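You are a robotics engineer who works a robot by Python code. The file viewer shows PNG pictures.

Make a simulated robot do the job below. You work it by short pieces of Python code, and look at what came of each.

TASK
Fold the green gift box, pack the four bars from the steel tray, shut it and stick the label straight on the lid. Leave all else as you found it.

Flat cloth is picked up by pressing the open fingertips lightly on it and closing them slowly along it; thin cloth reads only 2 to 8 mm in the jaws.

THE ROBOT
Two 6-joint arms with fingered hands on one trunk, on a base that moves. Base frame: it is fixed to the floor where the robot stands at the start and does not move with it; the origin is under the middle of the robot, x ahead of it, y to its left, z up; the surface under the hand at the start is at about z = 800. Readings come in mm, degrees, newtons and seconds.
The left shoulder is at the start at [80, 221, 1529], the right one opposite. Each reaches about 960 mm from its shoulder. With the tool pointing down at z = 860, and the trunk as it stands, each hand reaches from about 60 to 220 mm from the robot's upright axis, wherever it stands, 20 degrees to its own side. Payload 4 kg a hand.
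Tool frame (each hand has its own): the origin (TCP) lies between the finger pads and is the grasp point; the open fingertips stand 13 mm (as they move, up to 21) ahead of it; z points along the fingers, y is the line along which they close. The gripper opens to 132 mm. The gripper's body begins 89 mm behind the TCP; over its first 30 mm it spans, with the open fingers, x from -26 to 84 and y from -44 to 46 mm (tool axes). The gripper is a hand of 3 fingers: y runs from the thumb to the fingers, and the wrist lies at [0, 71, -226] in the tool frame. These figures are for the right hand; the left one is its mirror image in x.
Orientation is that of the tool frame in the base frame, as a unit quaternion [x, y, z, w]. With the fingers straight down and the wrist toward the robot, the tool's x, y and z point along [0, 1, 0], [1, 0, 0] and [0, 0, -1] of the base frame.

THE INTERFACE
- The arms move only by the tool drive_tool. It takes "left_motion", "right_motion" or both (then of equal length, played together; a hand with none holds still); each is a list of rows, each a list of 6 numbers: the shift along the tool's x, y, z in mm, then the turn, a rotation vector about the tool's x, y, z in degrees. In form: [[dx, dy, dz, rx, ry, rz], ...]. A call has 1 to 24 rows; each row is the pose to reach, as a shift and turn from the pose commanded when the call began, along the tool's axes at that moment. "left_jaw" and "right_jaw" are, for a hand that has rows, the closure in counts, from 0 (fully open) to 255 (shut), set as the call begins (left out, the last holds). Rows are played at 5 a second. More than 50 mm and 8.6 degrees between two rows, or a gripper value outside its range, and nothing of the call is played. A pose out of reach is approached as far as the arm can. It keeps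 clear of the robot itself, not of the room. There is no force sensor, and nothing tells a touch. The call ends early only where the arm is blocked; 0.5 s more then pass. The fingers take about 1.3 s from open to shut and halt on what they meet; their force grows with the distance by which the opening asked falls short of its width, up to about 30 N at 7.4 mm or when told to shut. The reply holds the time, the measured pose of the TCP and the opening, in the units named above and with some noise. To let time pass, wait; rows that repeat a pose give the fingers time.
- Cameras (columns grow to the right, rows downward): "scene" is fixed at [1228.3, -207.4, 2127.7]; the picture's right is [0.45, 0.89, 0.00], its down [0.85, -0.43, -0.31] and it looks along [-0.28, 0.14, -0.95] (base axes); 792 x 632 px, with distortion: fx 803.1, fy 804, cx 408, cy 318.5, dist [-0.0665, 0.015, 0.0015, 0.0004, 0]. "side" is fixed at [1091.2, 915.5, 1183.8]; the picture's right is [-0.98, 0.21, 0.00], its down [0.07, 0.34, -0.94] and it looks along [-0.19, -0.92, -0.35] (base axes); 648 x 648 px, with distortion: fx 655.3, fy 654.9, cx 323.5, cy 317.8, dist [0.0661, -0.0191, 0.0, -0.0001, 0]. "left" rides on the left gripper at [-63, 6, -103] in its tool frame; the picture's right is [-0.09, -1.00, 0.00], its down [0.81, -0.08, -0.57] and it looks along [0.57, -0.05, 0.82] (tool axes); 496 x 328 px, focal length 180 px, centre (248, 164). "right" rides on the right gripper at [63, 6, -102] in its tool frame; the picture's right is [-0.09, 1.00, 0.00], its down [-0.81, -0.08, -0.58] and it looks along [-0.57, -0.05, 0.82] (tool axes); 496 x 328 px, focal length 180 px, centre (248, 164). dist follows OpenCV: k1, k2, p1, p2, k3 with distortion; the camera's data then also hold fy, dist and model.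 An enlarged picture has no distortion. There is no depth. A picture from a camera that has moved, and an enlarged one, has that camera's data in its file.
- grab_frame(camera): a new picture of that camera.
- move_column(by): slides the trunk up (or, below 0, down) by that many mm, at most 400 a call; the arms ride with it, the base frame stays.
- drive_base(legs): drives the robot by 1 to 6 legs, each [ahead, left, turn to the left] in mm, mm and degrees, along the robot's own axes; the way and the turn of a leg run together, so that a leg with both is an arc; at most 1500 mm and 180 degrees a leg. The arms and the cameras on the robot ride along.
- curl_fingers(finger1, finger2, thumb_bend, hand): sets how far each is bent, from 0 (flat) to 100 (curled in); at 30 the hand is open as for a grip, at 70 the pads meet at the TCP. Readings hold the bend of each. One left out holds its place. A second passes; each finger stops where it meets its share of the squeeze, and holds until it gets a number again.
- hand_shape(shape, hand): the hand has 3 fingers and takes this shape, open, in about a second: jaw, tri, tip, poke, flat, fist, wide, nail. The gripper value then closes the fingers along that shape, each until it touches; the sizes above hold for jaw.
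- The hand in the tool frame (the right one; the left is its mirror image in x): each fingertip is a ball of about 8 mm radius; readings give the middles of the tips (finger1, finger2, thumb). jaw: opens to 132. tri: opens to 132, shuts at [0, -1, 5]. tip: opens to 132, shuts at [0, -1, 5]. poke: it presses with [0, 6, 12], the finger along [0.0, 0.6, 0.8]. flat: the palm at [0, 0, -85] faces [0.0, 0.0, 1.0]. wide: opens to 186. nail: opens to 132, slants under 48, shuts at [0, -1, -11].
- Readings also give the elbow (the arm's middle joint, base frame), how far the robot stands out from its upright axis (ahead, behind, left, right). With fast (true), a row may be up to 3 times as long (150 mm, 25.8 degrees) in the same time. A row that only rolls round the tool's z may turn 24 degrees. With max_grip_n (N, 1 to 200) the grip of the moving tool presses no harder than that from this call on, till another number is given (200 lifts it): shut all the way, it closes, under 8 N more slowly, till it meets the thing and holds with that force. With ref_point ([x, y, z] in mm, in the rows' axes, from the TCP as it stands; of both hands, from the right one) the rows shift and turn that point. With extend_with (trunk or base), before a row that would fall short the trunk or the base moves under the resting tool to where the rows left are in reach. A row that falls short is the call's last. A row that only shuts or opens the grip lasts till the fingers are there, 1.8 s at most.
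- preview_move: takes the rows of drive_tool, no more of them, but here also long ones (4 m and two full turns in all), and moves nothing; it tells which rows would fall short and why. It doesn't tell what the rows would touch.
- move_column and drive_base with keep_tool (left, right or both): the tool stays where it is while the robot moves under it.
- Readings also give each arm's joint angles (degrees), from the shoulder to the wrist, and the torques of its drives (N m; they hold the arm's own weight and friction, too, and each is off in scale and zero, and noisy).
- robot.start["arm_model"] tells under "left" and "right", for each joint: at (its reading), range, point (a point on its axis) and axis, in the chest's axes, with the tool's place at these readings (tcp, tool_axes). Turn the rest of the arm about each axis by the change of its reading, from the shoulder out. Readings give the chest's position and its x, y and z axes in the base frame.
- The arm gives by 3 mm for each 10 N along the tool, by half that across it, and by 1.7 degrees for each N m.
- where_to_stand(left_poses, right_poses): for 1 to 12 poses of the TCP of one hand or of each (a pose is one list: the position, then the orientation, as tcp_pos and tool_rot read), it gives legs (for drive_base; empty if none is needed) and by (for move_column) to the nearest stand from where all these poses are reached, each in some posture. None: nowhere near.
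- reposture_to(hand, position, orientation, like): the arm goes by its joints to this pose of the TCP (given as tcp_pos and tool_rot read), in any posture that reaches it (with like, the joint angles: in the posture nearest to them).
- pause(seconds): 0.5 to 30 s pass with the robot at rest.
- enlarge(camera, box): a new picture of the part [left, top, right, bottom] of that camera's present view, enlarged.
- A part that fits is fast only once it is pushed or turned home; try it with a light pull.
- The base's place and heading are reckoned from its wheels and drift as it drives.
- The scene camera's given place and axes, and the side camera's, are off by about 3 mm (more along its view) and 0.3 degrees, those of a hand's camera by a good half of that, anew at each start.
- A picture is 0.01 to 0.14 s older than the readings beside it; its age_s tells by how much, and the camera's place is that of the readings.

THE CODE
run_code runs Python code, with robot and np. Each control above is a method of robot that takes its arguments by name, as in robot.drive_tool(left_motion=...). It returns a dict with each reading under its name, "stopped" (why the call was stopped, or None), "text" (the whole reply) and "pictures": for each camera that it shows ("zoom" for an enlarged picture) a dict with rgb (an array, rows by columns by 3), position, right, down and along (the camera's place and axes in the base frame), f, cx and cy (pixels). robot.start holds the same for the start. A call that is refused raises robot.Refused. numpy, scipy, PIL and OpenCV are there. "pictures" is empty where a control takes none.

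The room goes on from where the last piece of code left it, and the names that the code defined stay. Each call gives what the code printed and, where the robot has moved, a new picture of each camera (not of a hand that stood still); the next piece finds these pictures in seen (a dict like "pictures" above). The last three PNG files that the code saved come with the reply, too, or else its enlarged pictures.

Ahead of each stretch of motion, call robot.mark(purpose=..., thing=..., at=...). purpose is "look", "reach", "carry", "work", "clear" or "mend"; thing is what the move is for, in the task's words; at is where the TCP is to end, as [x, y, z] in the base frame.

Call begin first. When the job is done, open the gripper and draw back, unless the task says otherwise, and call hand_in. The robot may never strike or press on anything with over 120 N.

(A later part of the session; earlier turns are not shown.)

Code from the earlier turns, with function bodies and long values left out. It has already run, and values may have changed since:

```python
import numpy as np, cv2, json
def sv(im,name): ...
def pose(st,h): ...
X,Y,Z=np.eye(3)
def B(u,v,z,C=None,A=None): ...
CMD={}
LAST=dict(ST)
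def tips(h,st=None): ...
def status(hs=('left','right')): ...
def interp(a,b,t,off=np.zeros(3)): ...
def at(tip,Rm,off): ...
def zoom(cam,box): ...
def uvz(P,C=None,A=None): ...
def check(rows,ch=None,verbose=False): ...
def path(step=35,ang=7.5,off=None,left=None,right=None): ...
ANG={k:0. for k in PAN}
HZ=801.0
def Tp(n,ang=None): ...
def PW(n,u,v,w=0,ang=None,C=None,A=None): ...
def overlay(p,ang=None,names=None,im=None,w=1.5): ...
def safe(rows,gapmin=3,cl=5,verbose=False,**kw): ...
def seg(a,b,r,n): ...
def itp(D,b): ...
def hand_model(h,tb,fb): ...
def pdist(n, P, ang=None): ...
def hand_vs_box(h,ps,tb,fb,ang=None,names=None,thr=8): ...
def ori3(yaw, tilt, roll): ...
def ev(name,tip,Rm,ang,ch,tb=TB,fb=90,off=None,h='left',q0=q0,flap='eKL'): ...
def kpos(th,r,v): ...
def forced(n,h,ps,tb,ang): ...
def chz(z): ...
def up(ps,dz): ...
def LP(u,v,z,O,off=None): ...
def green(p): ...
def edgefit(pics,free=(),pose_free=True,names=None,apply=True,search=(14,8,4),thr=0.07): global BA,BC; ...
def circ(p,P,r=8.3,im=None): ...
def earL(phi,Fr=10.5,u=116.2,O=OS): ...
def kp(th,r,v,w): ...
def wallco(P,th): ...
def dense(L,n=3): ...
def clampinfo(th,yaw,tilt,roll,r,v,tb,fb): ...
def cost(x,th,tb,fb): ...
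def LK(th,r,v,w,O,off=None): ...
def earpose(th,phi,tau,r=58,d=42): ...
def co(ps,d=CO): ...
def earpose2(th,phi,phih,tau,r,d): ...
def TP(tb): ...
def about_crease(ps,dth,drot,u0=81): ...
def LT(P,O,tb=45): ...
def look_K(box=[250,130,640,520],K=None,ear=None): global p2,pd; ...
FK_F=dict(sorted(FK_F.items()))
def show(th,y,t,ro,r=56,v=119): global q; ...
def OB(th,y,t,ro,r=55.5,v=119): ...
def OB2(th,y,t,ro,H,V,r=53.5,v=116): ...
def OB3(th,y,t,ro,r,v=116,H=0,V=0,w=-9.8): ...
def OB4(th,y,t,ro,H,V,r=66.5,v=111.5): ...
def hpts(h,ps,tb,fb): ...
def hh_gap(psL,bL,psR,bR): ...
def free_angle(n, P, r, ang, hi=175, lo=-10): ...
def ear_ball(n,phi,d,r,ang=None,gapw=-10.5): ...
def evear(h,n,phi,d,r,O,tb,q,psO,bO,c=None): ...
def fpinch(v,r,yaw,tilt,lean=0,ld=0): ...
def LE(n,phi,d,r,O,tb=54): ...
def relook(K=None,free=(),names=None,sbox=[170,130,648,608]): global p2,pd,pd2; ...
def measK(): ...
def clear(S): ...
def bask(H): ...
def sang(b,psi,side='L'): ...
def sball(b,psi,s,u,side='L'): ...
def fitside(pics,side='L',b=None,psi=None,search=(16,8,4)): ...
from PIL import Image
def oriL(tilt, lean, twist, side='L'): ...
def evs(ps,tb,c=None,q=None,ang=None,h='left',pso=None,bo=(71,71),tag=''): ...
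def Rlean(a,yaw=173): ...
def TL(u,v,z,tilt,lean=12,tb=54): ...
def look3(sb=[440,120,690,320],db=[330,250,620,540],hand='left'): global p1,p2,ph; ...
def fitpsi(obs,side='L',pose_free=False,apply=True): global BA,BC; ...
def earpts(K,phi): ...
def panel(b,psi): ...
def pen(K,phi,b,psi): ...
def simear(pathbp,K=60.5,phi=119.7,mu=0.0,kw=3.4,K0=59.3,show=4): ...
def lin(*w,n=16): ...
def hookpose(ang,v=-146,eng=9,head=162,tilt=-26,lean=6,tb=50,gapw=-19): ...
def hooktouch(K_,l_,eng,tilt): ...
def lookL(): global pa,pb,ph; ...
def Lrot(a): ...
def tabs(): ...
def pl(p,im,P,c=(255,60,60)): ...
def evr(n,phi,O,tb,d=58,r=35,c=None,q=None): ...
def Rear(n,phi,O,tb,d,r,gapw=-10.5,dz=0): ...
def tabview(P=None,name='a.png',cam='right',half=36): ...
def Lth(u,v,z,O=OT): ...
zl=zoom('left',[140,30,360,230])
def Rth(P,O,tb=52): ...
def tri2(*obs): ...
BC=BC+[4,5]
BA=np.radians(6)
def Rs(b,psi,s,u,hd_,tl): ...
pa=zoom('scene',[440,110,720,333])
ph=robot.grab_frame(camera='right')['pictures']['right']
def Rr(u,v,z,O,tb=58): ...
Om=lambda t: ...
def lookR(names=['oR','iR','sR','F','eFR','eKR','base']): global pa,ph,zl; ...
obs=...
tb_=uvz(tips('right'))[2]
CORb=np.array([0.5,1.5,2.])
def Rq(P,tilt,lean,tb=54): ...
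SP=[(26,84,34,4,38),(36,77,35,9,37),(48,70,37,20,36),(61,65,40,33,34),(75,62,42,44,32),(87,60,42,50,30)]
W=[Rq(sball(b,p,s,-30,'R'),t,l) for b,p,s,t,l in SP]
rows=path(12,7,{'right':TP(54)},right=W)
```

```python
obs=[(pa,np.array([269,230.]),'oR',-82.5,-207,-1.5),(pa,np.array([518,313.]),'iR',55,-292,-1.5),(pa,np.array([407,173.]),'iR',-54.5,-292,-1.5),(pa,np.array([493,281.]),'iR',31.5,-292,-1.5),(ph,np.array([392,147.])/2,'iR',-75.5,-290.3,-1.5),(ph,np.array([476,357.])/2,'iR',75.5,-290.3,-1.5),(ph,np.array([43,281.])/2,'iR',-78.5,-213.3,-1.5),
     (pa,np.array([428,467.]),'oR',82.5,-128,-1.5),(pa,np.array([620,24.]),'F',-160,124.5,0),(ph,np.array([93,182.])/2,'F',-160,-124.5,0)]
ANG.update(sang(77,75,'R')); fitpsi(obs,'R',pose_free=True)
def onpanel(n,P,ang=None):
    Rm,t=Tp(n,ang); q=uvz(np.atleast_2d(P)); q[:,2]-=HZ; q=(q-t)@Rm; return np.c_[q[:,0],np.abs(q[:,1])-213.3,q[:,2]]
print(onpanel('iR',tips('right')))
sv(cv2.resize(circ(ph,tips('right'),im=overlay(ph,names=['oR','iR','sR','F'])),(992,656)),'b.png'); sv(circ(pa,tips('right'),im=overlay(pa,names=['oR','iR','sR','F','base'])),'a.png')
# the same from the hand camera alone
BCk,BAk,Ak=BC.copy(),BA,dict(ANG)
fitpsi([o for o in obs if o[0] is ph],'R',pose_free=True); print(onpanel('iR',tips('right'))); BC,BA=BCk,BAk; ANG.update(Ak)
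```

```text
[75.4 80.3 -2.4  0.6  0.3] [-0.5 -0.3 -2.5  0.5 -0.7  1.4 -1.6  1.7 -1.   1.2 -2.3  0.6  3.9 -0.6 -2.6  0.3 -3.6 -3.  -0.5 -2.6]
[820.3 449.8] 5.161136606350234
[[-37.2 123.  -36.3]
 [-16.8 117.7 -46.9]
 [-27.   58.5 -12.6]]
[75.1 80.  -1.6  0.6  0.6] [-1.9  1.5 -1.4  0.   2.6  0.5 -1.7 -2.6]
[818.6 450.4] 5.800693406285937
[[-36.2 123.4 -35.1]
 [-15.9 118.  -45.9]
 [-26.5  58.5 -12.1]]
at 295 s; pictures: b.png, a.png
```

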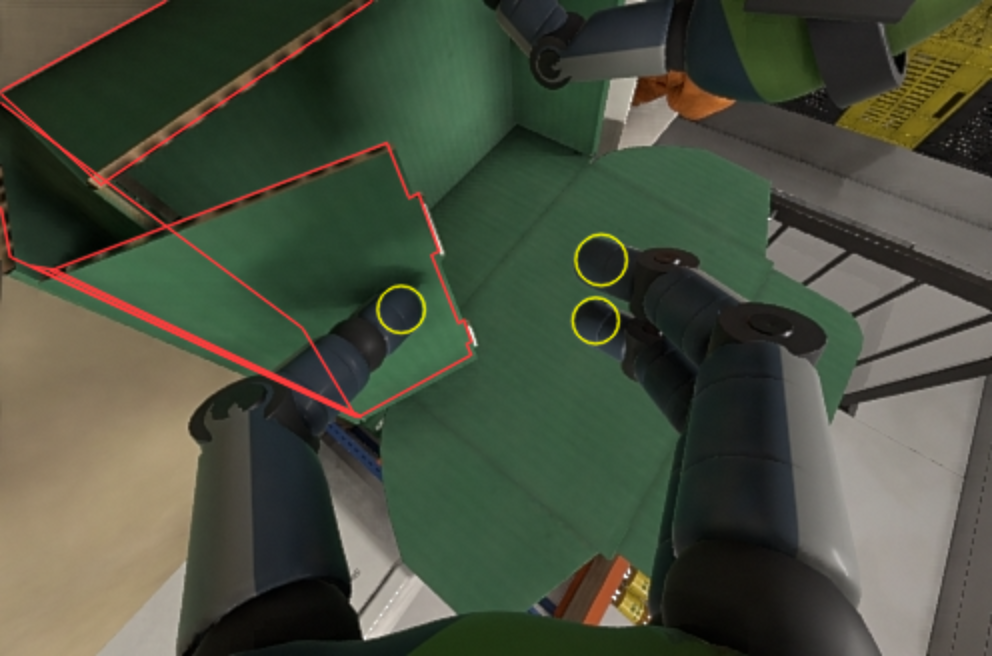

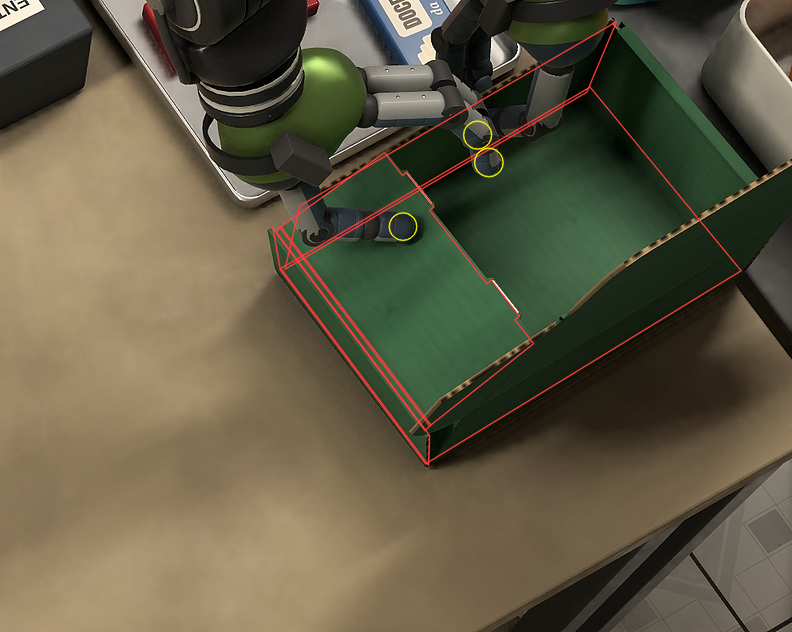

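```python
CORb=np.array([0.5,0.,1.])
def Rv(u,v,z,tilt,lean,tb=54): return at(B(u,v,z)+CORb,oriL(tilt,lean,0,'R'),TP(tb))
SP=[(-28,-122,921,60,38,68,76),(-28,-146,918,70,46,61,70),(-28,-160,908,78,52,62,60),(-28,-169,897,81,54,63,49),(-28,-173,884,81,54,64,38)]
q=np.array(LAST['right_joint angles'],float); psL=pose(LAST,'left')
for u,v,z_,t,l,b,p in SP: 
    ps=Rv(u,v,z_,t,l); H=hpts('right',ps,54,54); an=sang(b,p,'R')
    q=evs(ps,54,h='right',q=q,ang=an,tag=str(onpanel('iR',np.vstack([H['thumb'][0][0],H['fing'][0][[0,8]]]),an)[:,1:].round().tolist()))
W=[Rv(*a[:5]) for a in SP]; rows=path(13,6,{'right':TP(54)},right=W); check(rows)
```

```text
[[52.0, -14.0], [112.0, -48.0], [118.0, -35.0]] e0.0 [ -8  28  83  10 -82 -56] [ 671  210 1105] [74, 105, 134, 294] gap 110 80 {'thumb/iR': 4}
[[45.0, -13.0], [107.0, -45.0], [113.0, -29.0]] e0.0 [ -4  24  85  17 -75 -51] [ 651  174 1074] [43, 101, 110, 315] gap 142 110 {'thumb/iR': 3}
[[30.0, -13.0], [92.0, -45.0], [98.0, -27.0]] e0.0 [ -2  20  85  23 -68 -47] [ 637  156 1043] [28, 94, 83, 319] gap 159 130 {'thumb/iR': 3}
[[17.0, -12.0], [82.0, -37.0], [87.0, -18.0]] e0.0 [ -1  19  83  25 -65 -46] [ 633  146 1025] [20, 87, 67, 323] gap 167 142 {'thumb/iR': 2}
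[[5.0, -11.0], [73.0, -24.0], [74.0, -4.0]] e0.0 [ -1  19  81  26 -63 -48] [ 633  142 1012] [17, 83, 54, 324] gap 169 148 {'thumb/sR': 2, 'thumb/iR': 1, 'fing/iR': -6}
rows 12 {'err': 0, 'gap': 89, 'dq': 3, 'stand': 17, 'disp': 83, 'table': 54, 'basket': 274}
at 295 s; pictures: none, as the robot has not moved
```

```python
TBR=56
SP=[(-28,-122,921,61,39,68,76),(-28,-146,918,72,47,61,70),(-28,-160,908,81,53,62,60),(-28,-168,897,85,56,63,49),(-28,-172,884,84,56,64,40)]
for u,v,z_,t,l,b,p in SP[-2:]: 
    ps=Rv(u,v,z_,t,l,TBR); H=hpts('right',ps,TBR,TBR); an=sang(b,p,'R')
    print(onpanel('iR',np.vstack([H['thumb'][0][0],H['fing'][0][[0,8]]]),an)[:,1:].round().tolist())
W=[Rv(*a[:5],TBR) for a in SP]; rows=path(13,6,{'right':TP(TBR)},right=W)
robot.mark(purpose='work',thing='right side wall of the gift box',at=rows['right'][-1][0].tolist())
safe(rows,right_jaw=165); status(); print(uvz(tips('right')))
ANG.update(sang(64,40,'R'))
lookR(); sv(circ(pa,tips('right'),im=overlay(pa,names=['oR','iR','sR','F','base'])),'a.png'); sv(cv2.resize(overlay(ph,names=['oR','iR','sR']),(992,656)),'c.png')
```

```text
[[17.0, -11.0], [75.0, -38.0], [80.0, -19.0]]
[[4.0, -10.0], [65.0, -28.0], [68.0, -8.0]]
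rows 12 {'err': 0, 'gap': 90, 'dq': 3, 'stand': 17, 'disp': 80, 'table': 46, 'basket': 274}
l tcp [735.2 464.5 859.3] off [-0.5 -1.3 14.6] [-0.1 -0.8  0.3] w 3.1 q [  -9   24   85   -2  -64 -164] {'stand': 353, 'disp': 213, 'table': 56, 'basket': 75}
   tips [[727.3, 476.0, 852.8], [729.3, 451.6, 856.6], [741.8, 464.5, 857.4]] bend [71.0, 71.0, 74.0] tq [-1.28, 0.94, -3.85, -0.83, 0.24, -1.82, -0.37]
r tcp [805.  276.9 917.2] off [ 0.   0.  -0.1] [ 0.2 -0.   0.3] w 45.0 q [ -1  18  80  28 -60 -46] {'stand': 17, 'disp': 79, 'table': 43, 'basket': 320}
   tips [[800.7, 292.9, 946.9], [816.3, 273.4, 948.3], [807.4, 275.8, 886.5]] bend [56.0, 56.0, 57.0] tq [-1.48, 17.35, 1.69, 3.38, 0.22, -0.4, -0.06]
chest [52.8, 355.2, 1330.8] t 298.1 gap 166
[[ -33.6 -154.6  946.9]
 [ -19.8 -175.3  948.3]
 [ -28.4 -172.1  886.5]]
at 298 s; pictures: scene, right, side, b.png, a.png, c.png
```

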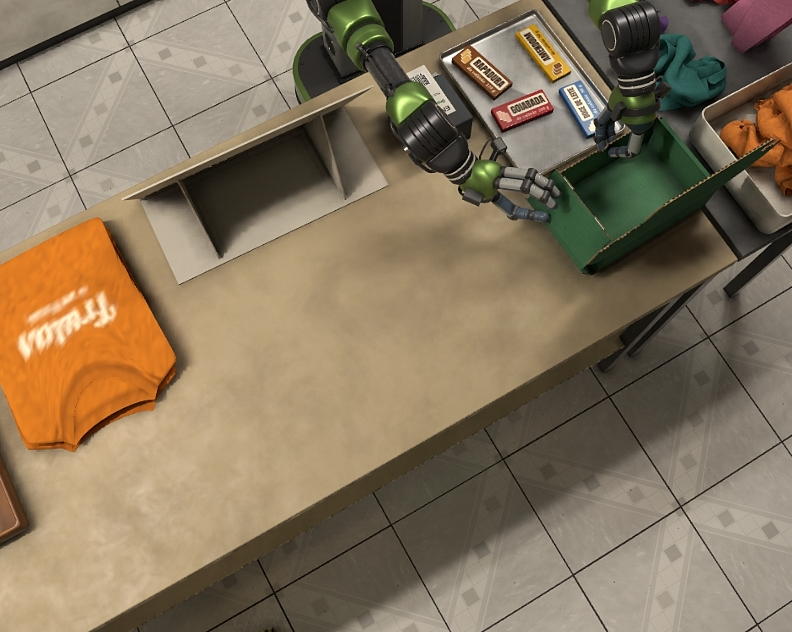

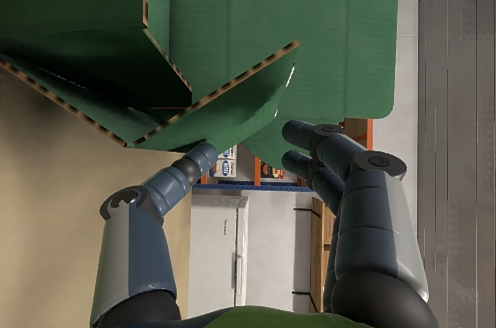

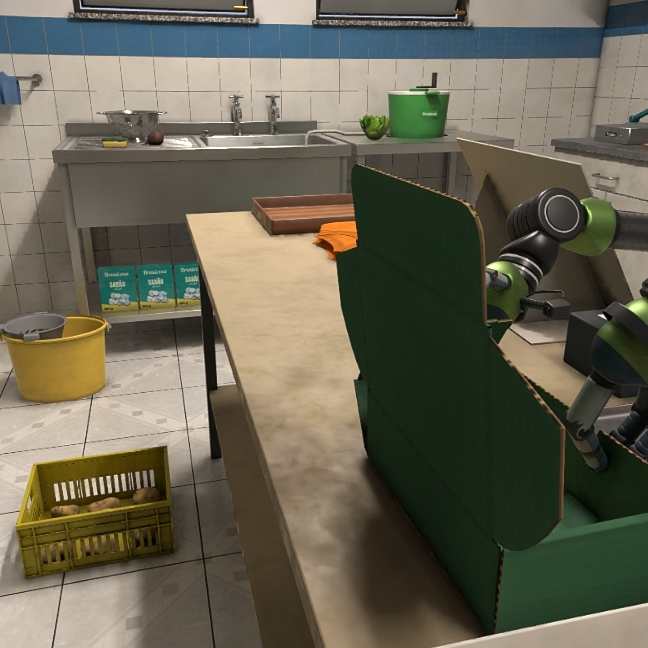

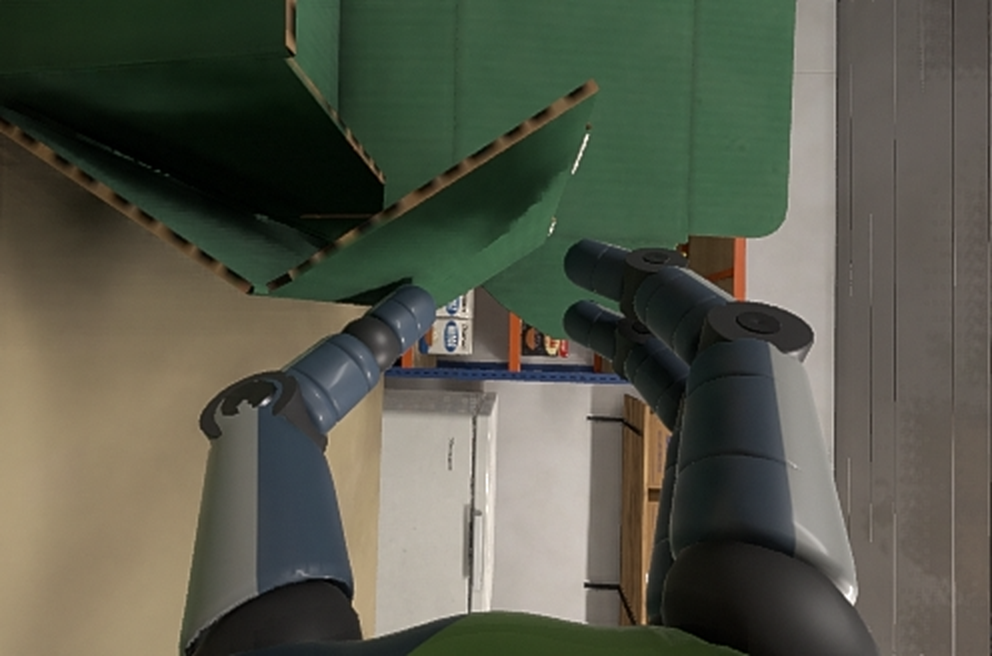

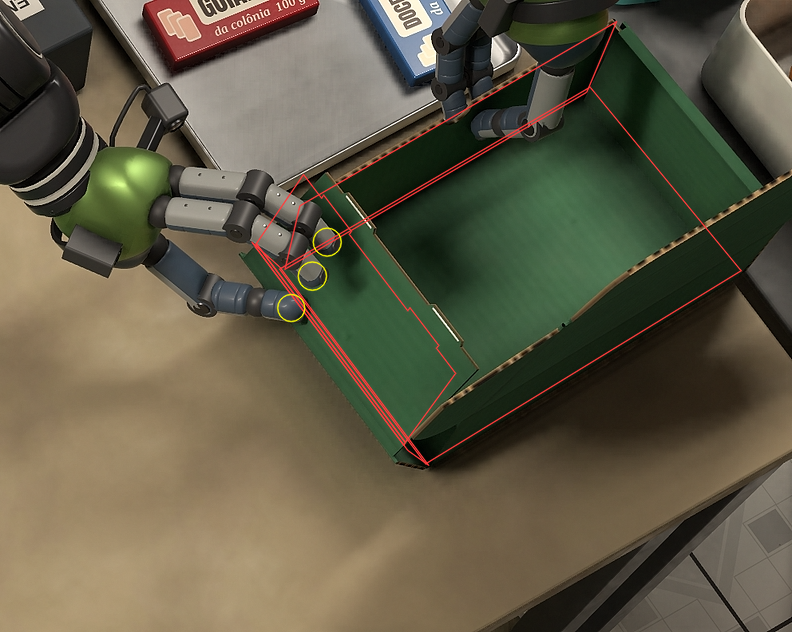

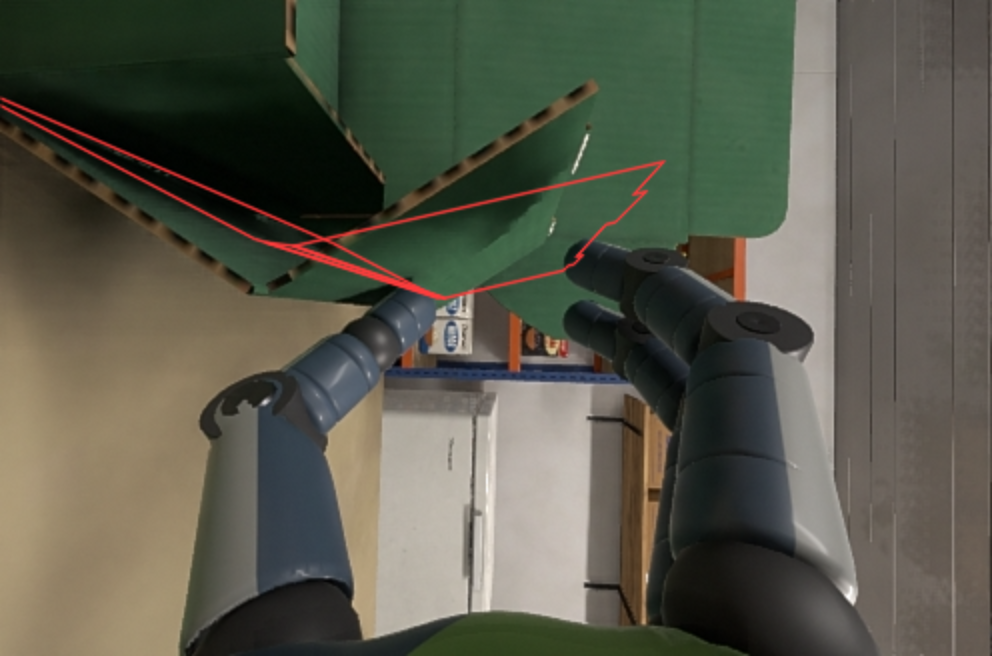

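```python
obs=[(pa,np.array([239,255.]),'oR',-82.5,-207,-1.5),(pa,np.array([396,462.]),'oR',82.5,-207,-1.5),(pa,np.array([477,370.]),'iR',75.5,-290.3,0),(pa,np.array([328,174.]),'iR',-75.5,-290.3,0),(ph,np.array([595,85.])/2,'iR',-75.5,-290.3,0),(ph,np.array([252,290.])/2,'oR',-82.5,-207,0),(ph,np.array([272,287.])/2,'iR',-78.5,-213.3,0),
     (pa,np.array([428,467.]),'oR',82.5,-128,-1.5),(pa,np.array([620,24.]),'F',-160,124.5,0),(ph,np.array([291,55.])/2,'F',-160,-124.5,0)]
ANG.update(sang(56,65,'R')); fitpsi(obs,'R',pose_free=True)
print(onpanel('iR',tips('right')),uvz(tips('right')),uvz(PW('oR',0,-207)),uvz(PW('iR',0,-213.3)))
```

```text
[59.2 65.5  2.6 -1.7  0.1] [ 0.2  1.2 -0.6  1.8 -0.6  1.3 -2.3  1.2 -2.5  0.7 -4.8 -2.4 10.3  0.6 -2.3  3.5 -3.9 -0.4 -2.4 -2.6]
[822.9 448.1] 5.294593401150011
[[-36.4  67.9 -28. ]
 [-22.6  57.2 -45.9]
 [-31.3   8.2  -8. ]] [[ -36.4 -152.6  946.9]
 [ -22.6 -173.4  948.3]
 [ -31.3 -170.1  886.5]] [  -0.  -168.4  868.9] [  -0.  -168.2  875.2]
at 298 s; pictures: none, as the robot has not moved
```

```python
def FP(tb,h='right'): return np.array([12. if h=='right' else -12.,*itp(FK_F,tb)[2]])
cR=CMD['right']; th0=cR[0]+cR[1]@TP(56)
O69=oriL(70,53,0,'R'); A=at(th0,O69,TP(56)); f0=A[0]+O69@FP(56); print(onpanel('iR',f0-CORb))
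Bp=at(f0,oriL(60,49,0,'R'),FP(56)); Cp=at(f0,oriL(60,48,0,'R'),FP(48)); Dp=at(f0,oriL(66,47,0,'R'),FP(48))
for nm,ps,tb in (('A',A,56),('B',Bp,56),('C',Cp,48),('D',Dp,48)):
    H=hpts('right',co(ps,-CORb),tb,tb); print(nm,uvz(H['thumb'][0][0]).round(),onpanel('oR',H['thumb'][0][0]).round(1)+[0,85.3,0],hand_vs_box('right',co(ps,-CORb),tb,tb,ANG,thr=9))
rows=path(10,6,{'right':TP(56)},right=[A,Bp]); check(rows)
```

```text
[[-37.1  69.5 -12.5]]
A [ -31. -170.  884.] [[-30.8  92.8   6.4]] {'thumb/oR': 6, 'thumb/sR': 0, 'thumb/iR': -3, 'fing/iR': 2}
B [ -30. -179.  890.] [[-30.1 102.5   1.9]] {'thumb/sR': 9, 'thumb/iR': 7, 'fing/iR': 2}
C [ -30. -192.  867.] [[-29.7  89.3 -20.9]] {'fing/iR': 2}
D [ -30. -184.  862.] [[-29.5  80.8 -16.7]] {'thumb/oR': 7, 'thumb/sR': 7, 'fing/iR': 2}
rows 5 {'err': 0, 'gap': 161, 'dq': 4, 'stand': 22, 'disp': 83, 'table': 53, 'basket': 318}
at 298 s; pictures: none, as the robot has not moved
```

```python
f0=f0+B(0,1.2,0)-B(0,0,0)+[0,0,-1.5]
A=at(f0,O69,FP(56)); Bp=at(f0,oriL(60,49,0,'R'),FP(56)); Cp=at(f0,oriL(61,48,0,'R'),FP(44.5)); Dp=at(f0,oriL(73,48,0,'R'),FP(44.5))
H=hpts('right',co(Dp,-CORb),44.5,44.5); print(uvz(H['thumb'][0][0]).round(),onpanel('oR',H['thumb'][0][0]).round(1)+[0,85.3,0],hand_vs_box('right',co(Dp,-CORb),44.5,44.5,ANG,thr=9))
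robot.mark(purpose='work',thing='right side wall of the gift box',at=Dp[0].tolist())
safe(path(10,6,{'right':FP(56)},right=[A,Bp]))
safe({'right':[interp(Bp,Cp,.65),Cp,interp(Cp,Dp,.5,FP(44.5)),Dp]},right_jaw=92); status(); print(uvz(tips('right')))
lookR(); sv(circ(pa,tips('right'),im=overlay(pa,names=['oR','iR','sR','F','base'])),'a.png'); sv(cv2.resize(overlay(ph,names=['oR','iR','sR']),(992,656)),'c.png')
```

```text
[ -30. -176.  844.] [[-29.5  61.7 -19.3]] {'fing/iR': 1}
rows 5 {'err': 0, 'gap': 160, 'dq': 4, 'stand': 22, 'disp': 83, 'table': 52, 'basket': 317}
rows 4 {'err': 0, 'gap': 167, 'dq': 6, 'stand': 21, 'disp': 86, 'table': 45, 'basket': 329}
l tcp [735.9 466.1 858.9] off [ 0.2  0.3 14.2] [-0.1 -0.8  0.3] w 3.1 q [  -9   24   85   -2  -64 -164] {'stand': 353, 'disp': 213, 'table': 56, 'basket': 75}
   tips [[728.0, 477.6, 852.4], [730.0, 453.2, 856.2], [742.5, 466.1, 857.0]] bend [71.0, 71.0, 74.0] tq [-0.43, 0.85, -4.2, 0.12, -0.01, -1.45, -0.38]
r tcp [806.2 284.7 893.6] off [ 0.4  2.8 -1.7] [0.2 0.1 0.3] w 83.5 q [ -1  22  76  23 -64 -56] {'stand': 23, 'disp': 86, 'table': 58, 'basket': 327}
   tips [[798.6, 310.1, 937.6], [817.8, 294.7, 942.1], [810.9, 272.1, 843.7]] bend [45.0, 45.0, 45.0] tq [-0.07, 21.61, 1.88, 4.34, 0.22, 0.53, 0.05]
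chest [52.9, 355.5, 1330.7] t 301.9 gap 172
[[ -36.9 -135.2  937.6]
 [ -19.2 -152.3  942.1]
 [ -28.1 -174.1  843.7]]
at 302 s; pictures: scene, right, side, b.png, a.png, c.png
```

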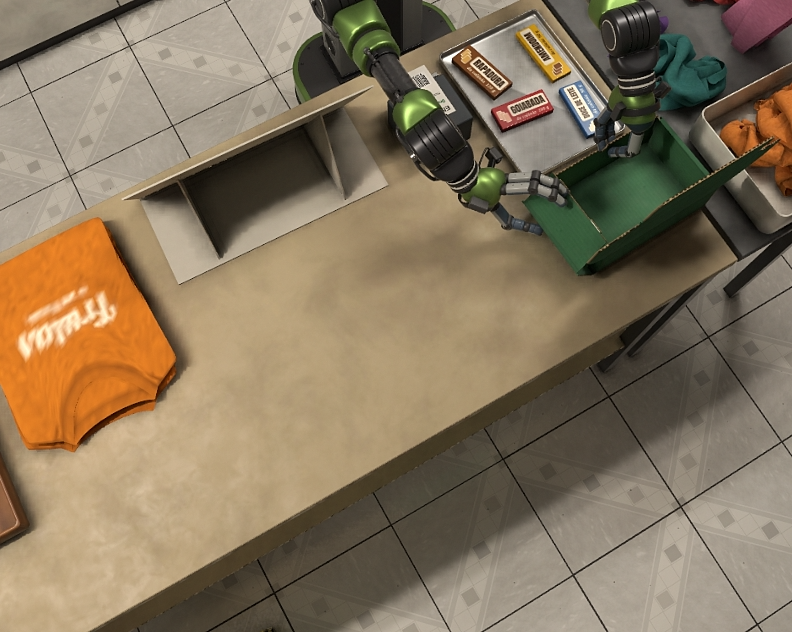

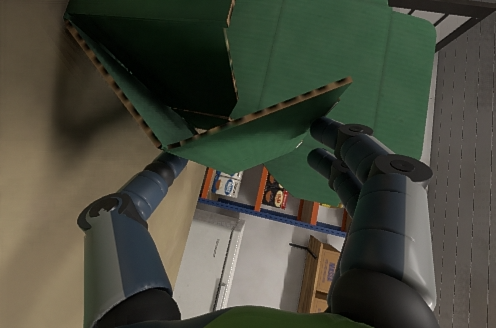

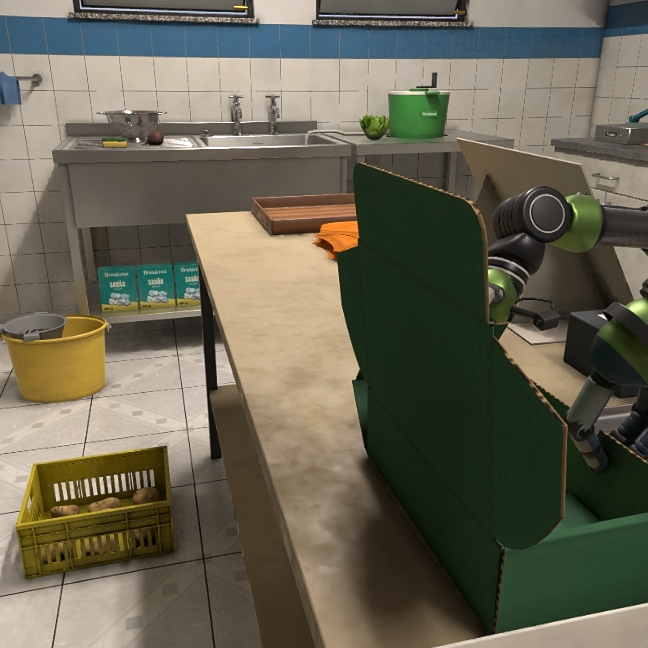

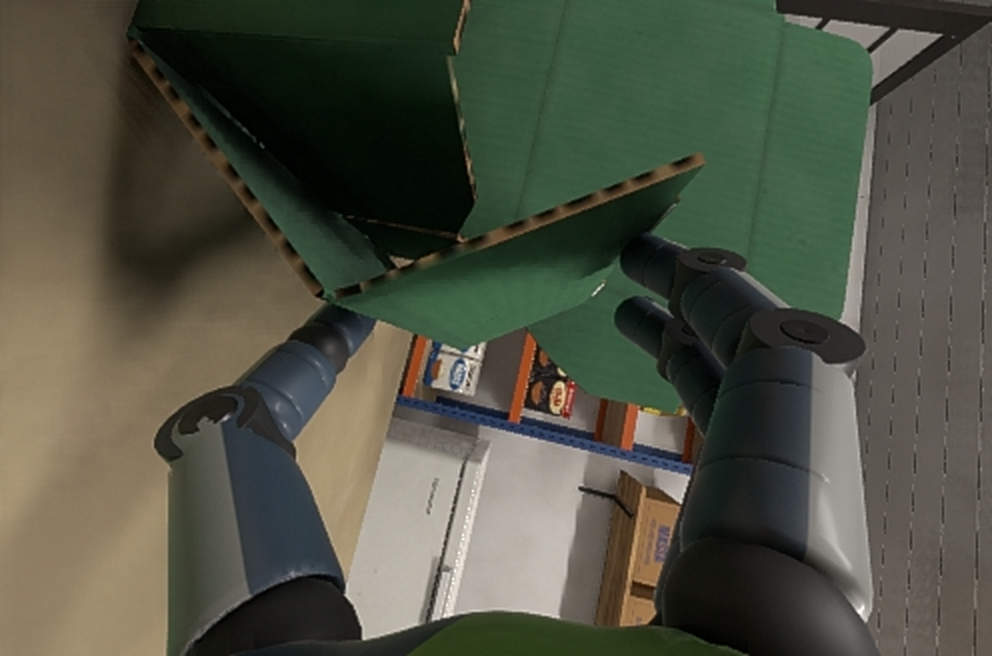

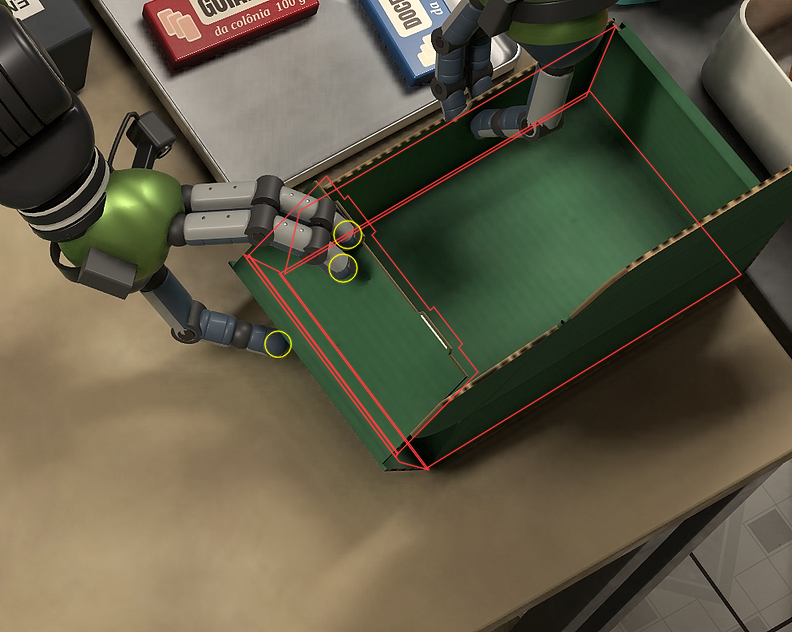

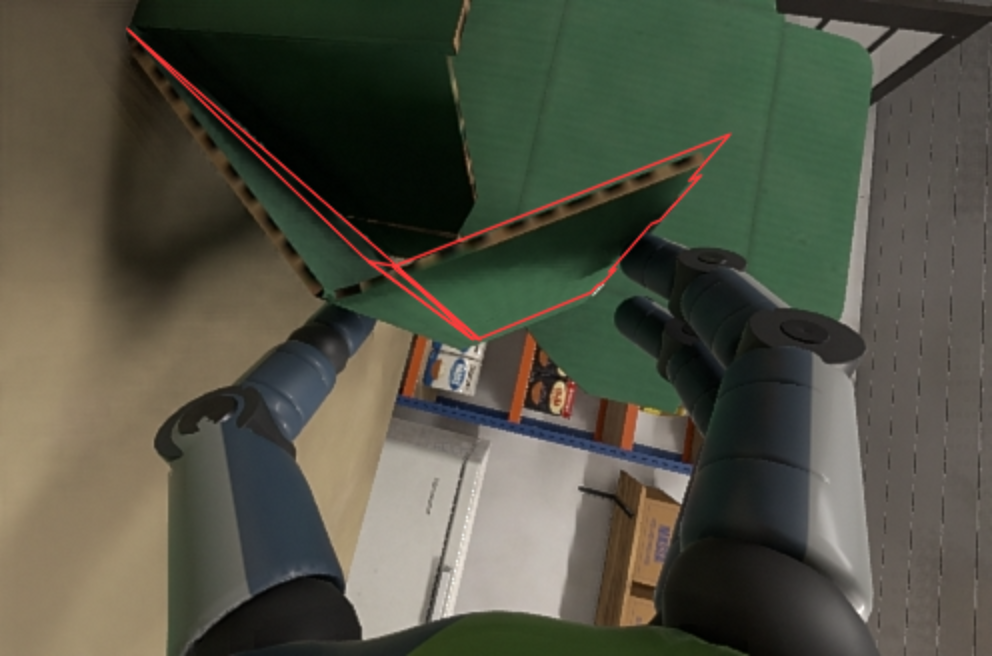

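```python
cR=CMD['right']
rows={'right':[(cR[0]+(B(0,a,0)-B(0,0,0))+[0,0,b],cR[1]) for a,b in ((0,-1),(1,-2),(2,-2),(3,-2))]}
safe(rows,right_jaw=152); status(('right',)); print(uvz(tips('right')))
lookR()
```

```text
rows 4 {'err': 0, 'gap': 171, 'dq': 0, 'stand': 21, 'disp': 85, 'table': 43, 'basket': 326}
r tcp [805.  284.7 891.5] off [-0.5 -0.2 -1.8] [-0.3 -0.2  0.5] w 62.5 q [ -1  22  76  22 -64 -56] {'stand': 24, 'disp': 84, 'table': 55, 'basket': 326}
   tips [[797.6, 312.2, 938.7], [814.2, 284.4, 912.3], [808.7, 275.1, 852.8]] bend [42.0, 64.0, 50.0] tq [-2.08, 22.71, 1.78, 5.42, 1.4, 0.53, 0.06]
chest [53.3, 355.2, 1330.7] t 303.2 gap 
[[ -37.7 -133.   938.7]
 [ -23.7 -162.2  912.3]
 [ -30.1 -171.   852.8]]
at 303 s; pictures: scene, right, side, a.png, b.png, c.png
```

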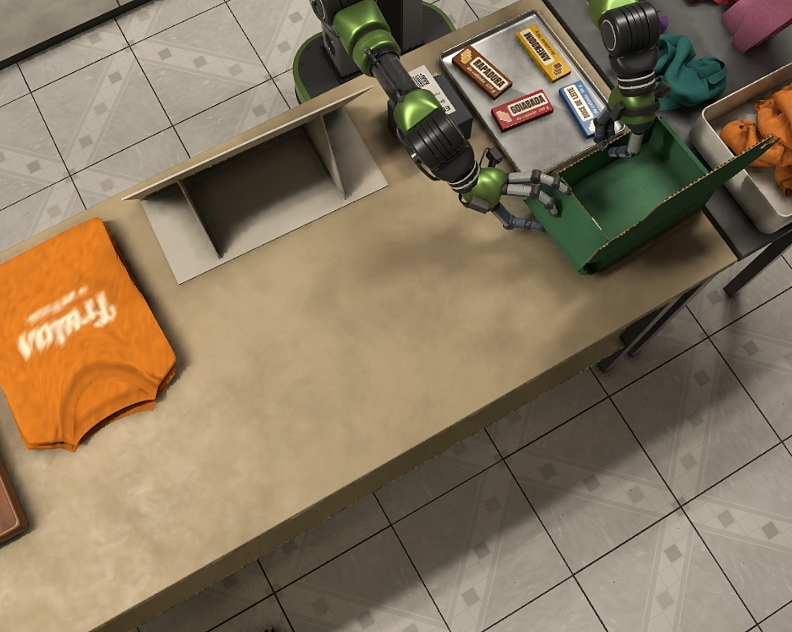

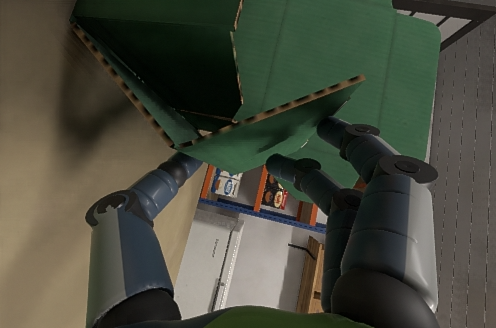

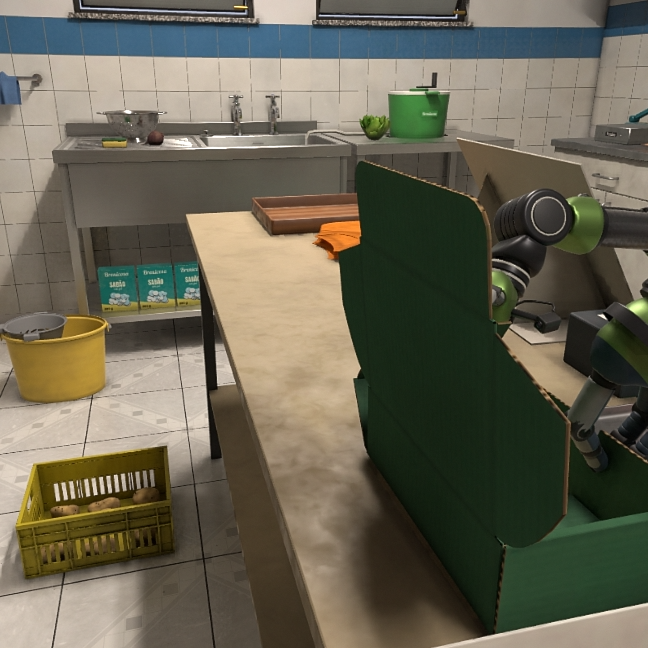

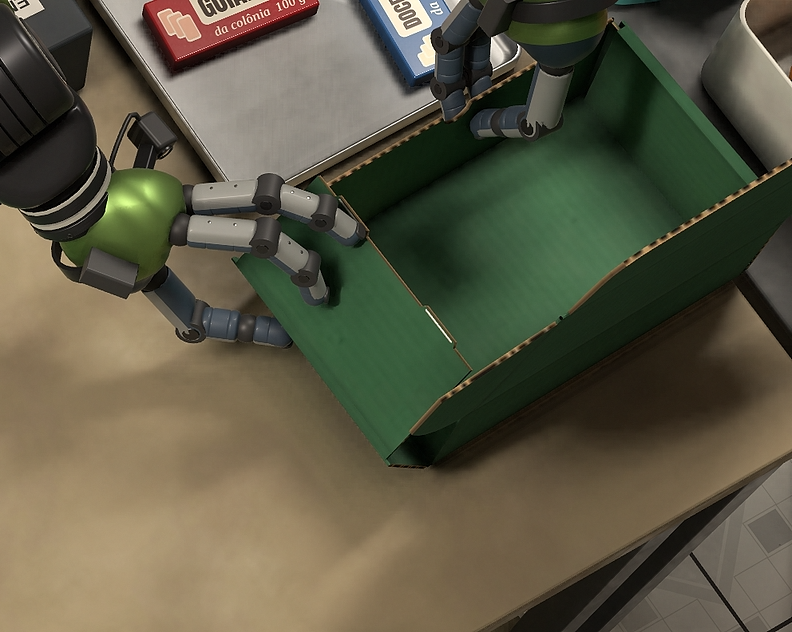

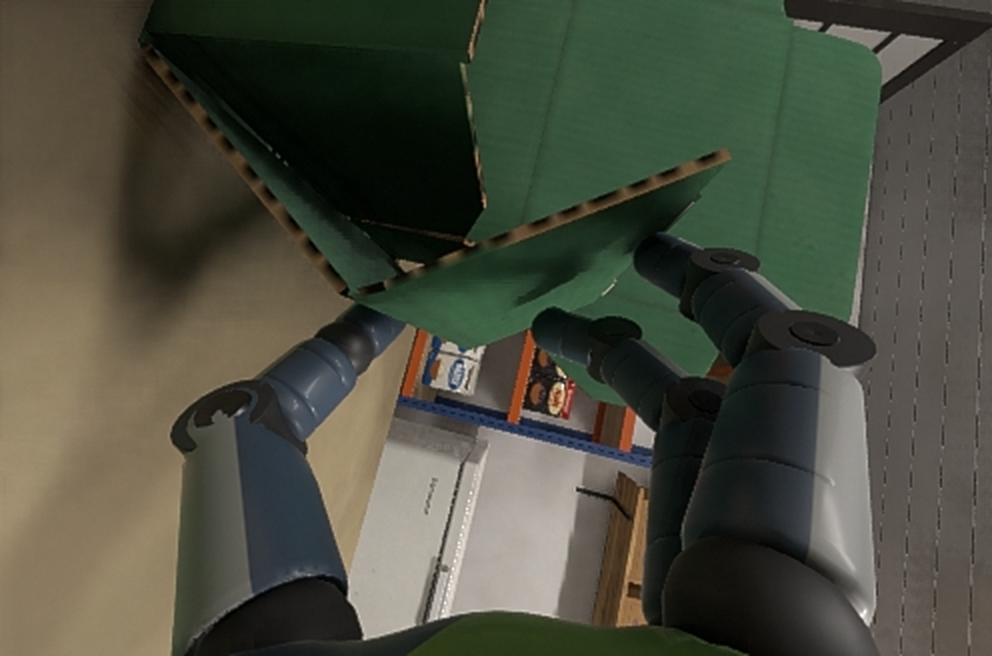

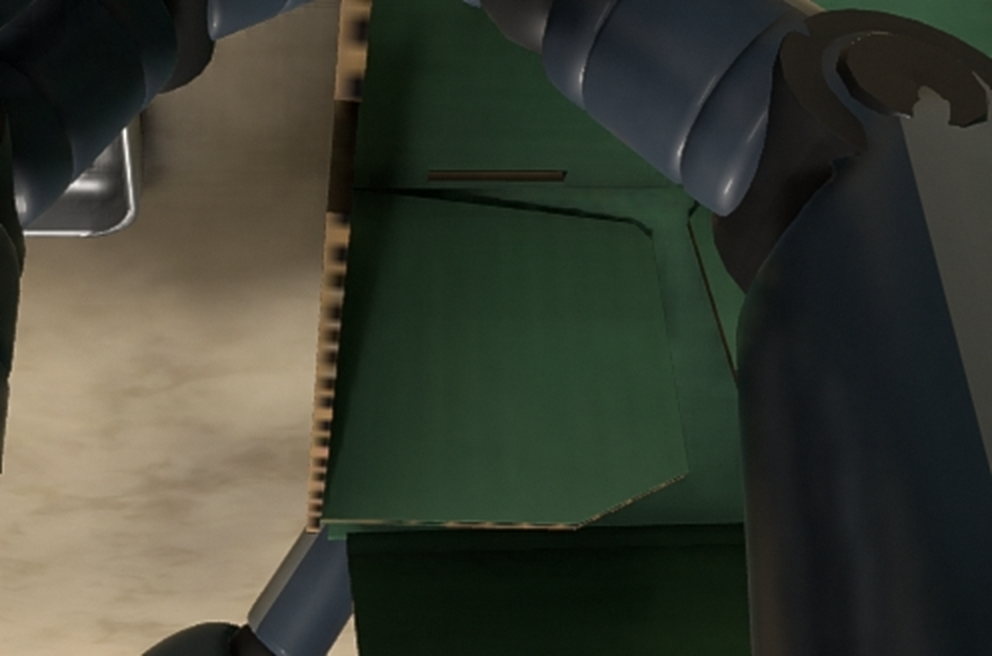

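```python
CORb=np.array([0.5,0.5,1.5])
def wallball(b,h,u=-28,gp=10.): return PW('oR',u,-128-h,-gp,{**ANG,'oR':b})
SP=[(66,67,63,44),(76,67,51,39),(85,67,40,34),(90,66,30,29),(90,65,22,26)]
W=[at(wallball(b,h)+CORb,oriL(t,l,0,'R'),TP(50)) for b,h,t,l in SP]
rows=path(11,6,{'right':TP(50)},right=W)
robot.mark(purpose='work',thing='right side wall of the gift box',at=W[-1][0].tolist())
safe(rows); status(); print(uvz(tips('right')))
ANG.update(sang(90,92,'R'))
lookR(); sv(circ(pa,tips('right'),im=overlay(pa,names=['oR','iR','sR','F','base'])),'a.png')
```

```text
rows 12 {'err': 0, 'gap': 52, 'dq': 4, 'stand': 33, 'disp': 90, 'table': 65, 'basket': 238}
l tcp [736.2 466.1 858.7] off [ 0.5  0.3 14. ] [-0.  -0.8  0.3] w 3.4 q [  -9   24   85   -2  -64 -164] {'stand': 353, 'disp': 213, 'table': 55, 'basket': 74}
   tips [[728.3, 477.6, 852.2], [730.2, 453.2, 856.0], [742.8, 466.1, 856.8]] bend [71.0, 71.0, 75.0] tq [-0.77, 1.26, -4.43, -0.07, 0.32, -1.58, -0.31]
r tcp [801.5 346.4 887.8] off [-1.4  0.2  1. ] [-0.  -0.4  0.2] w 54.8 q [-18  38  66 -24 -88 -66] {'stand': 140, 'disp': 130, 'table': 103, 'basket': 238}
   tips [[789.2, 381.9, 891.7], [810.7, 380.0, 901.7], [807.0, 312.6, 870.0]] bend [54.0, 54.0, 53.0] tq [-3.9, 24.72, 1.55, 2.85, 1.22, -0.05, -0.21]
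chest [53.3, 355.4, 1330.7] t 306.2 gap 52
[[ -39.7  -62.9  891.7]
 [ -18.4  -66.8  901.7]
 [ -28.3 -133.5  870. ]]
at 306 s; pictures: scene, right, side, b.png, c.png, a.png
```

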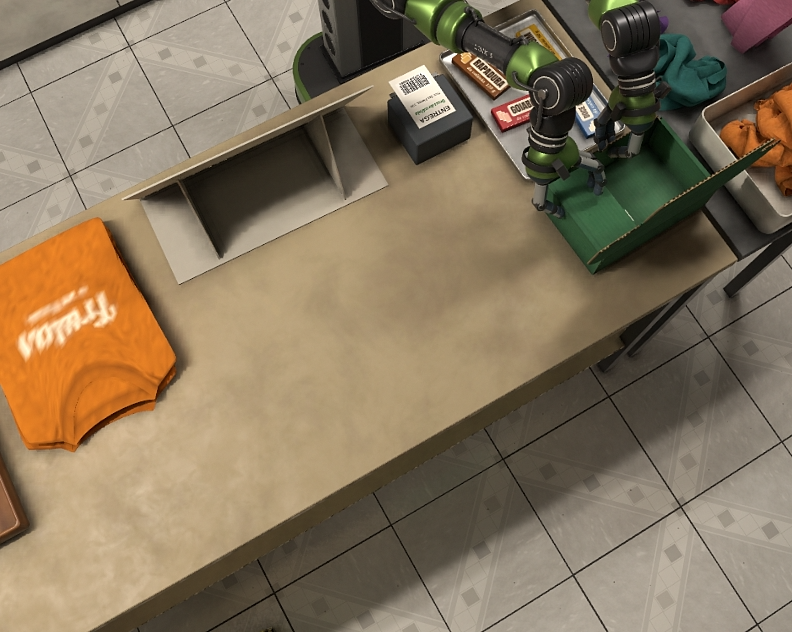

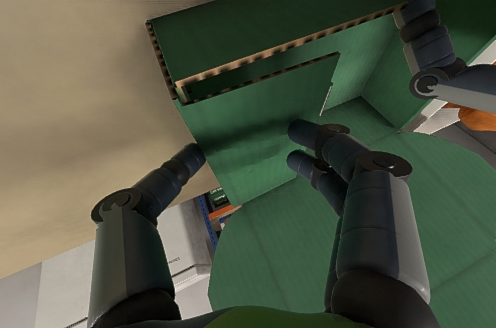

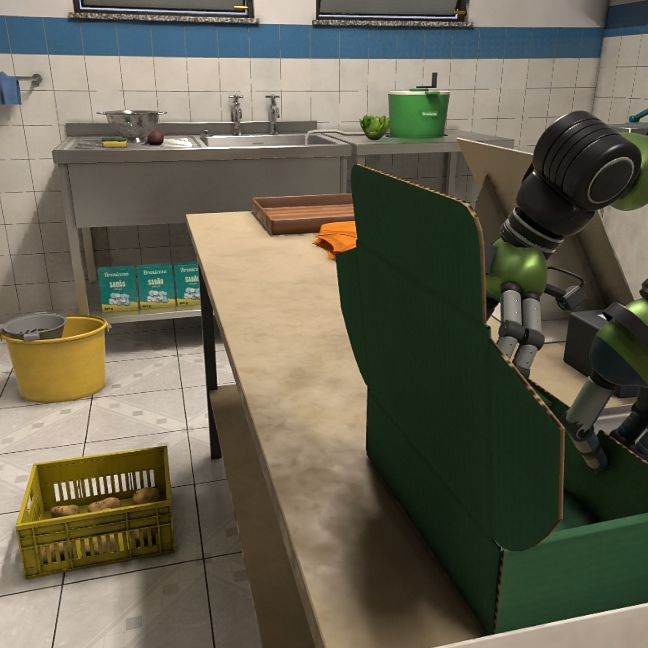

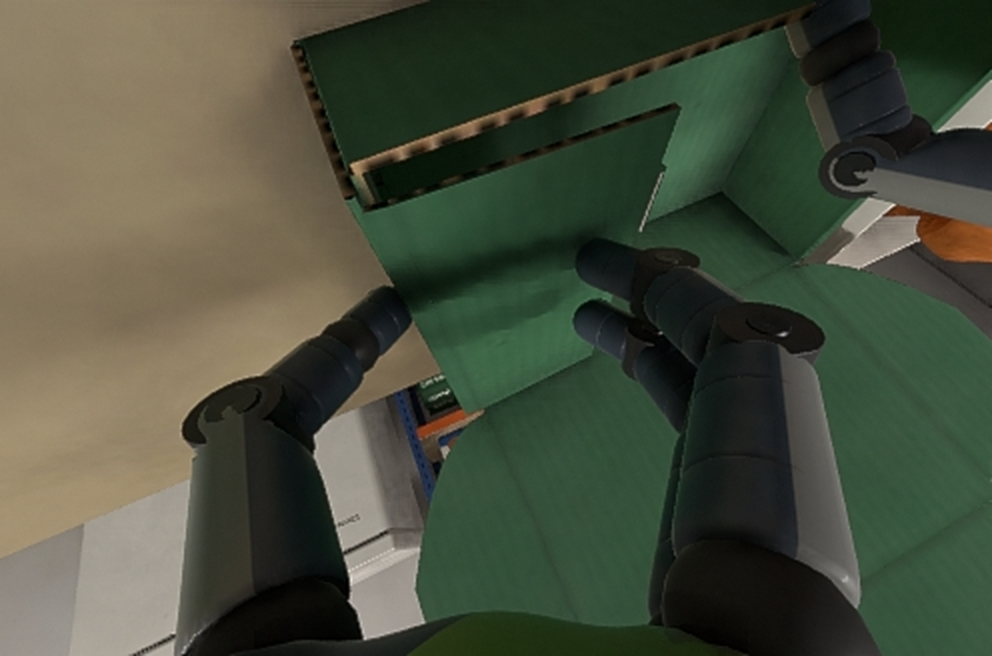

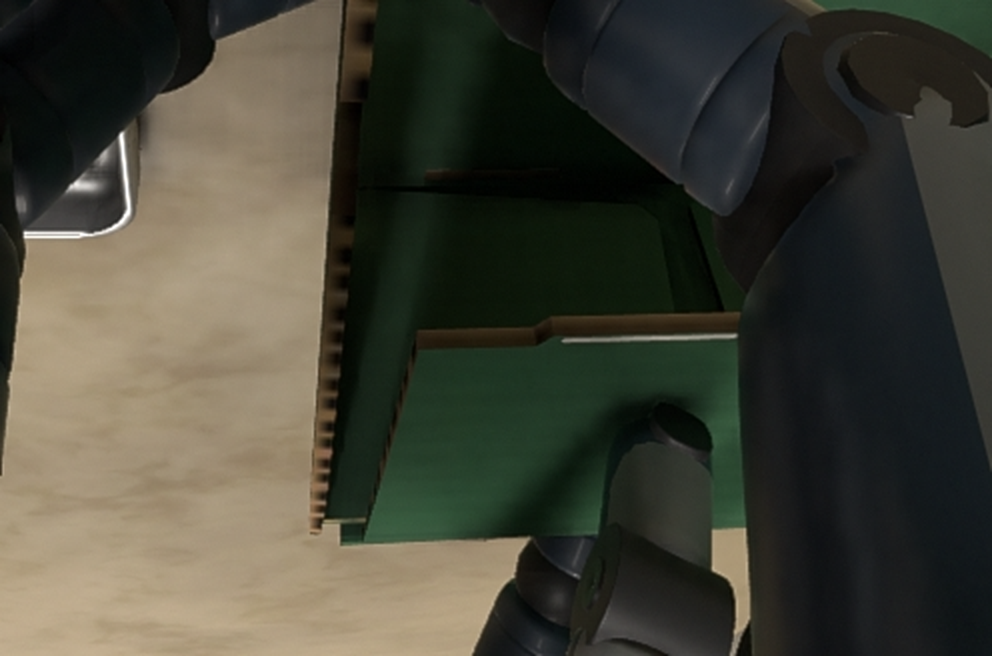

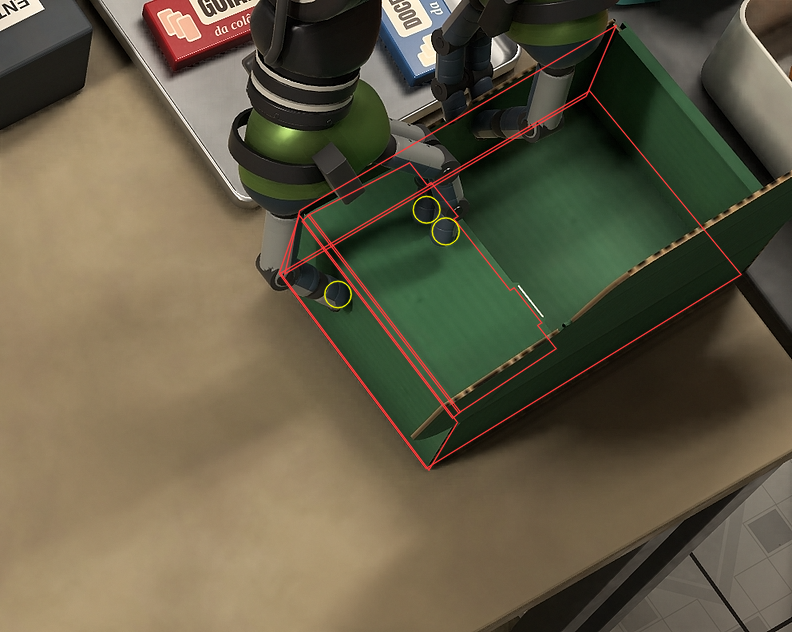

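```python
CORb=np.array([0.5,0.,0.5])
def Rw(v,z,t,l,tb=53.5): return at(B(-28,v,z)+CORb,oriL(t,l,0,'R'),TP(tb))
W=[Rw(-136,862,14,24),Rw(-136.5,850,11,23),Rw(-136.5,838,11,23)]
rows=path(7,5,{'right':TP(53.5)},right=W)
print(hh_gap(pose(LAST,'left'),(71,71),W[-1],(54,54)),hand_vs_box('right',W[-1],54,54,sang(90,128,'R'),thr=8))
robot.mark(purpose='work',thing='right inner wall of the gift box, pressed against the ears',at=(W[-1][0]+[0,-26,-8]).tolist())
safe(rows)
ev_=np.array([-np.sin(BA),np.cos(BA),0]); eu_=np.array([np.cos(BA),np.sin(BA),0]); cR=CMD['right']; print(uvz(tips('right')))
n=12; rows={'right':[(cR[0]-ev_*(2+11*(i+1)/n)-Z*7*(i+1)/n,cR[1]) for i in range(n)]}
safe(rows,right_jaw=255,max_grip_n=200); status(); print(uvz(tips('right')))
ANG.update(sang(90,150,'R')); lookR(); sv(circ(pa,tips('right'),im=overlay(pa,names=['oR','iR','sR','F','base'])),'a.png')
```

```text
45 {'thumb/eFR': 1, 'thumb/oR': -2, 'fing/iR': -4}
rows 6 {'err': 0, 'gap': 22, 'dq': 3, 'stand': 146, 'disp': 124, 'table': 74, 'basket': 222}
[[ -41.5  -64.7  847.9]
 [ -19.7  -66.4  857.2]
 [ -30.1 -135.   839.8]]
rows 12 {'err': 0, 'gap': 26, 'dq': 0, 'stand': 151, 'disp': 117, 'table': 67, 'basket': 225}
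l tcp [736.  466.4 858.5] off [ 0.3  0.6 13.8] [-0.  -0.8  0.3] w 3.4 q [  -9   24   85   -2  -64 -164] {'stand': 352, 'disp': 212, 'table': 55, 'basket': 75}
   tips [[728.1, 477.9, 852.0], [730.0, 453.5, 855.8], [742.6, 466.4, 856.6]] bend [71.0, 71.0, 75.0] tq [-0.97, 1.22, -4.3, -0.7, 0.22, -1.4, -0.42]
r tcp [803.4 331.1 841.2] off [-1.1 -0.3 -0.9] [-0.2 -0.   0.2] w 24.3 q [-20  41  53 -34 -84 -64] {'stand': 151, 'disp': 116, 'table': 65, 'basket': 233}
   tips [[792.3, 347.6, 836.5], [814.5, 345.8, 845.3], [806.2, 313.1, 834.6]] bend [66.0, 67.0, 62.0] tq [-4.01, 28.48, 1.66, 4.1, 1.16, 0.78, 0.04]
chest [51.7, 354.7, 1330.3] t 311.0 gap 35
[[ -39.7  -97.3  836.5]
 [ -17.7 -101.1  845.3]
 [ -29.  -132.9  834.6]]
at 311 s; pictures: scene, right, side, b.png, c.png, a.png
```

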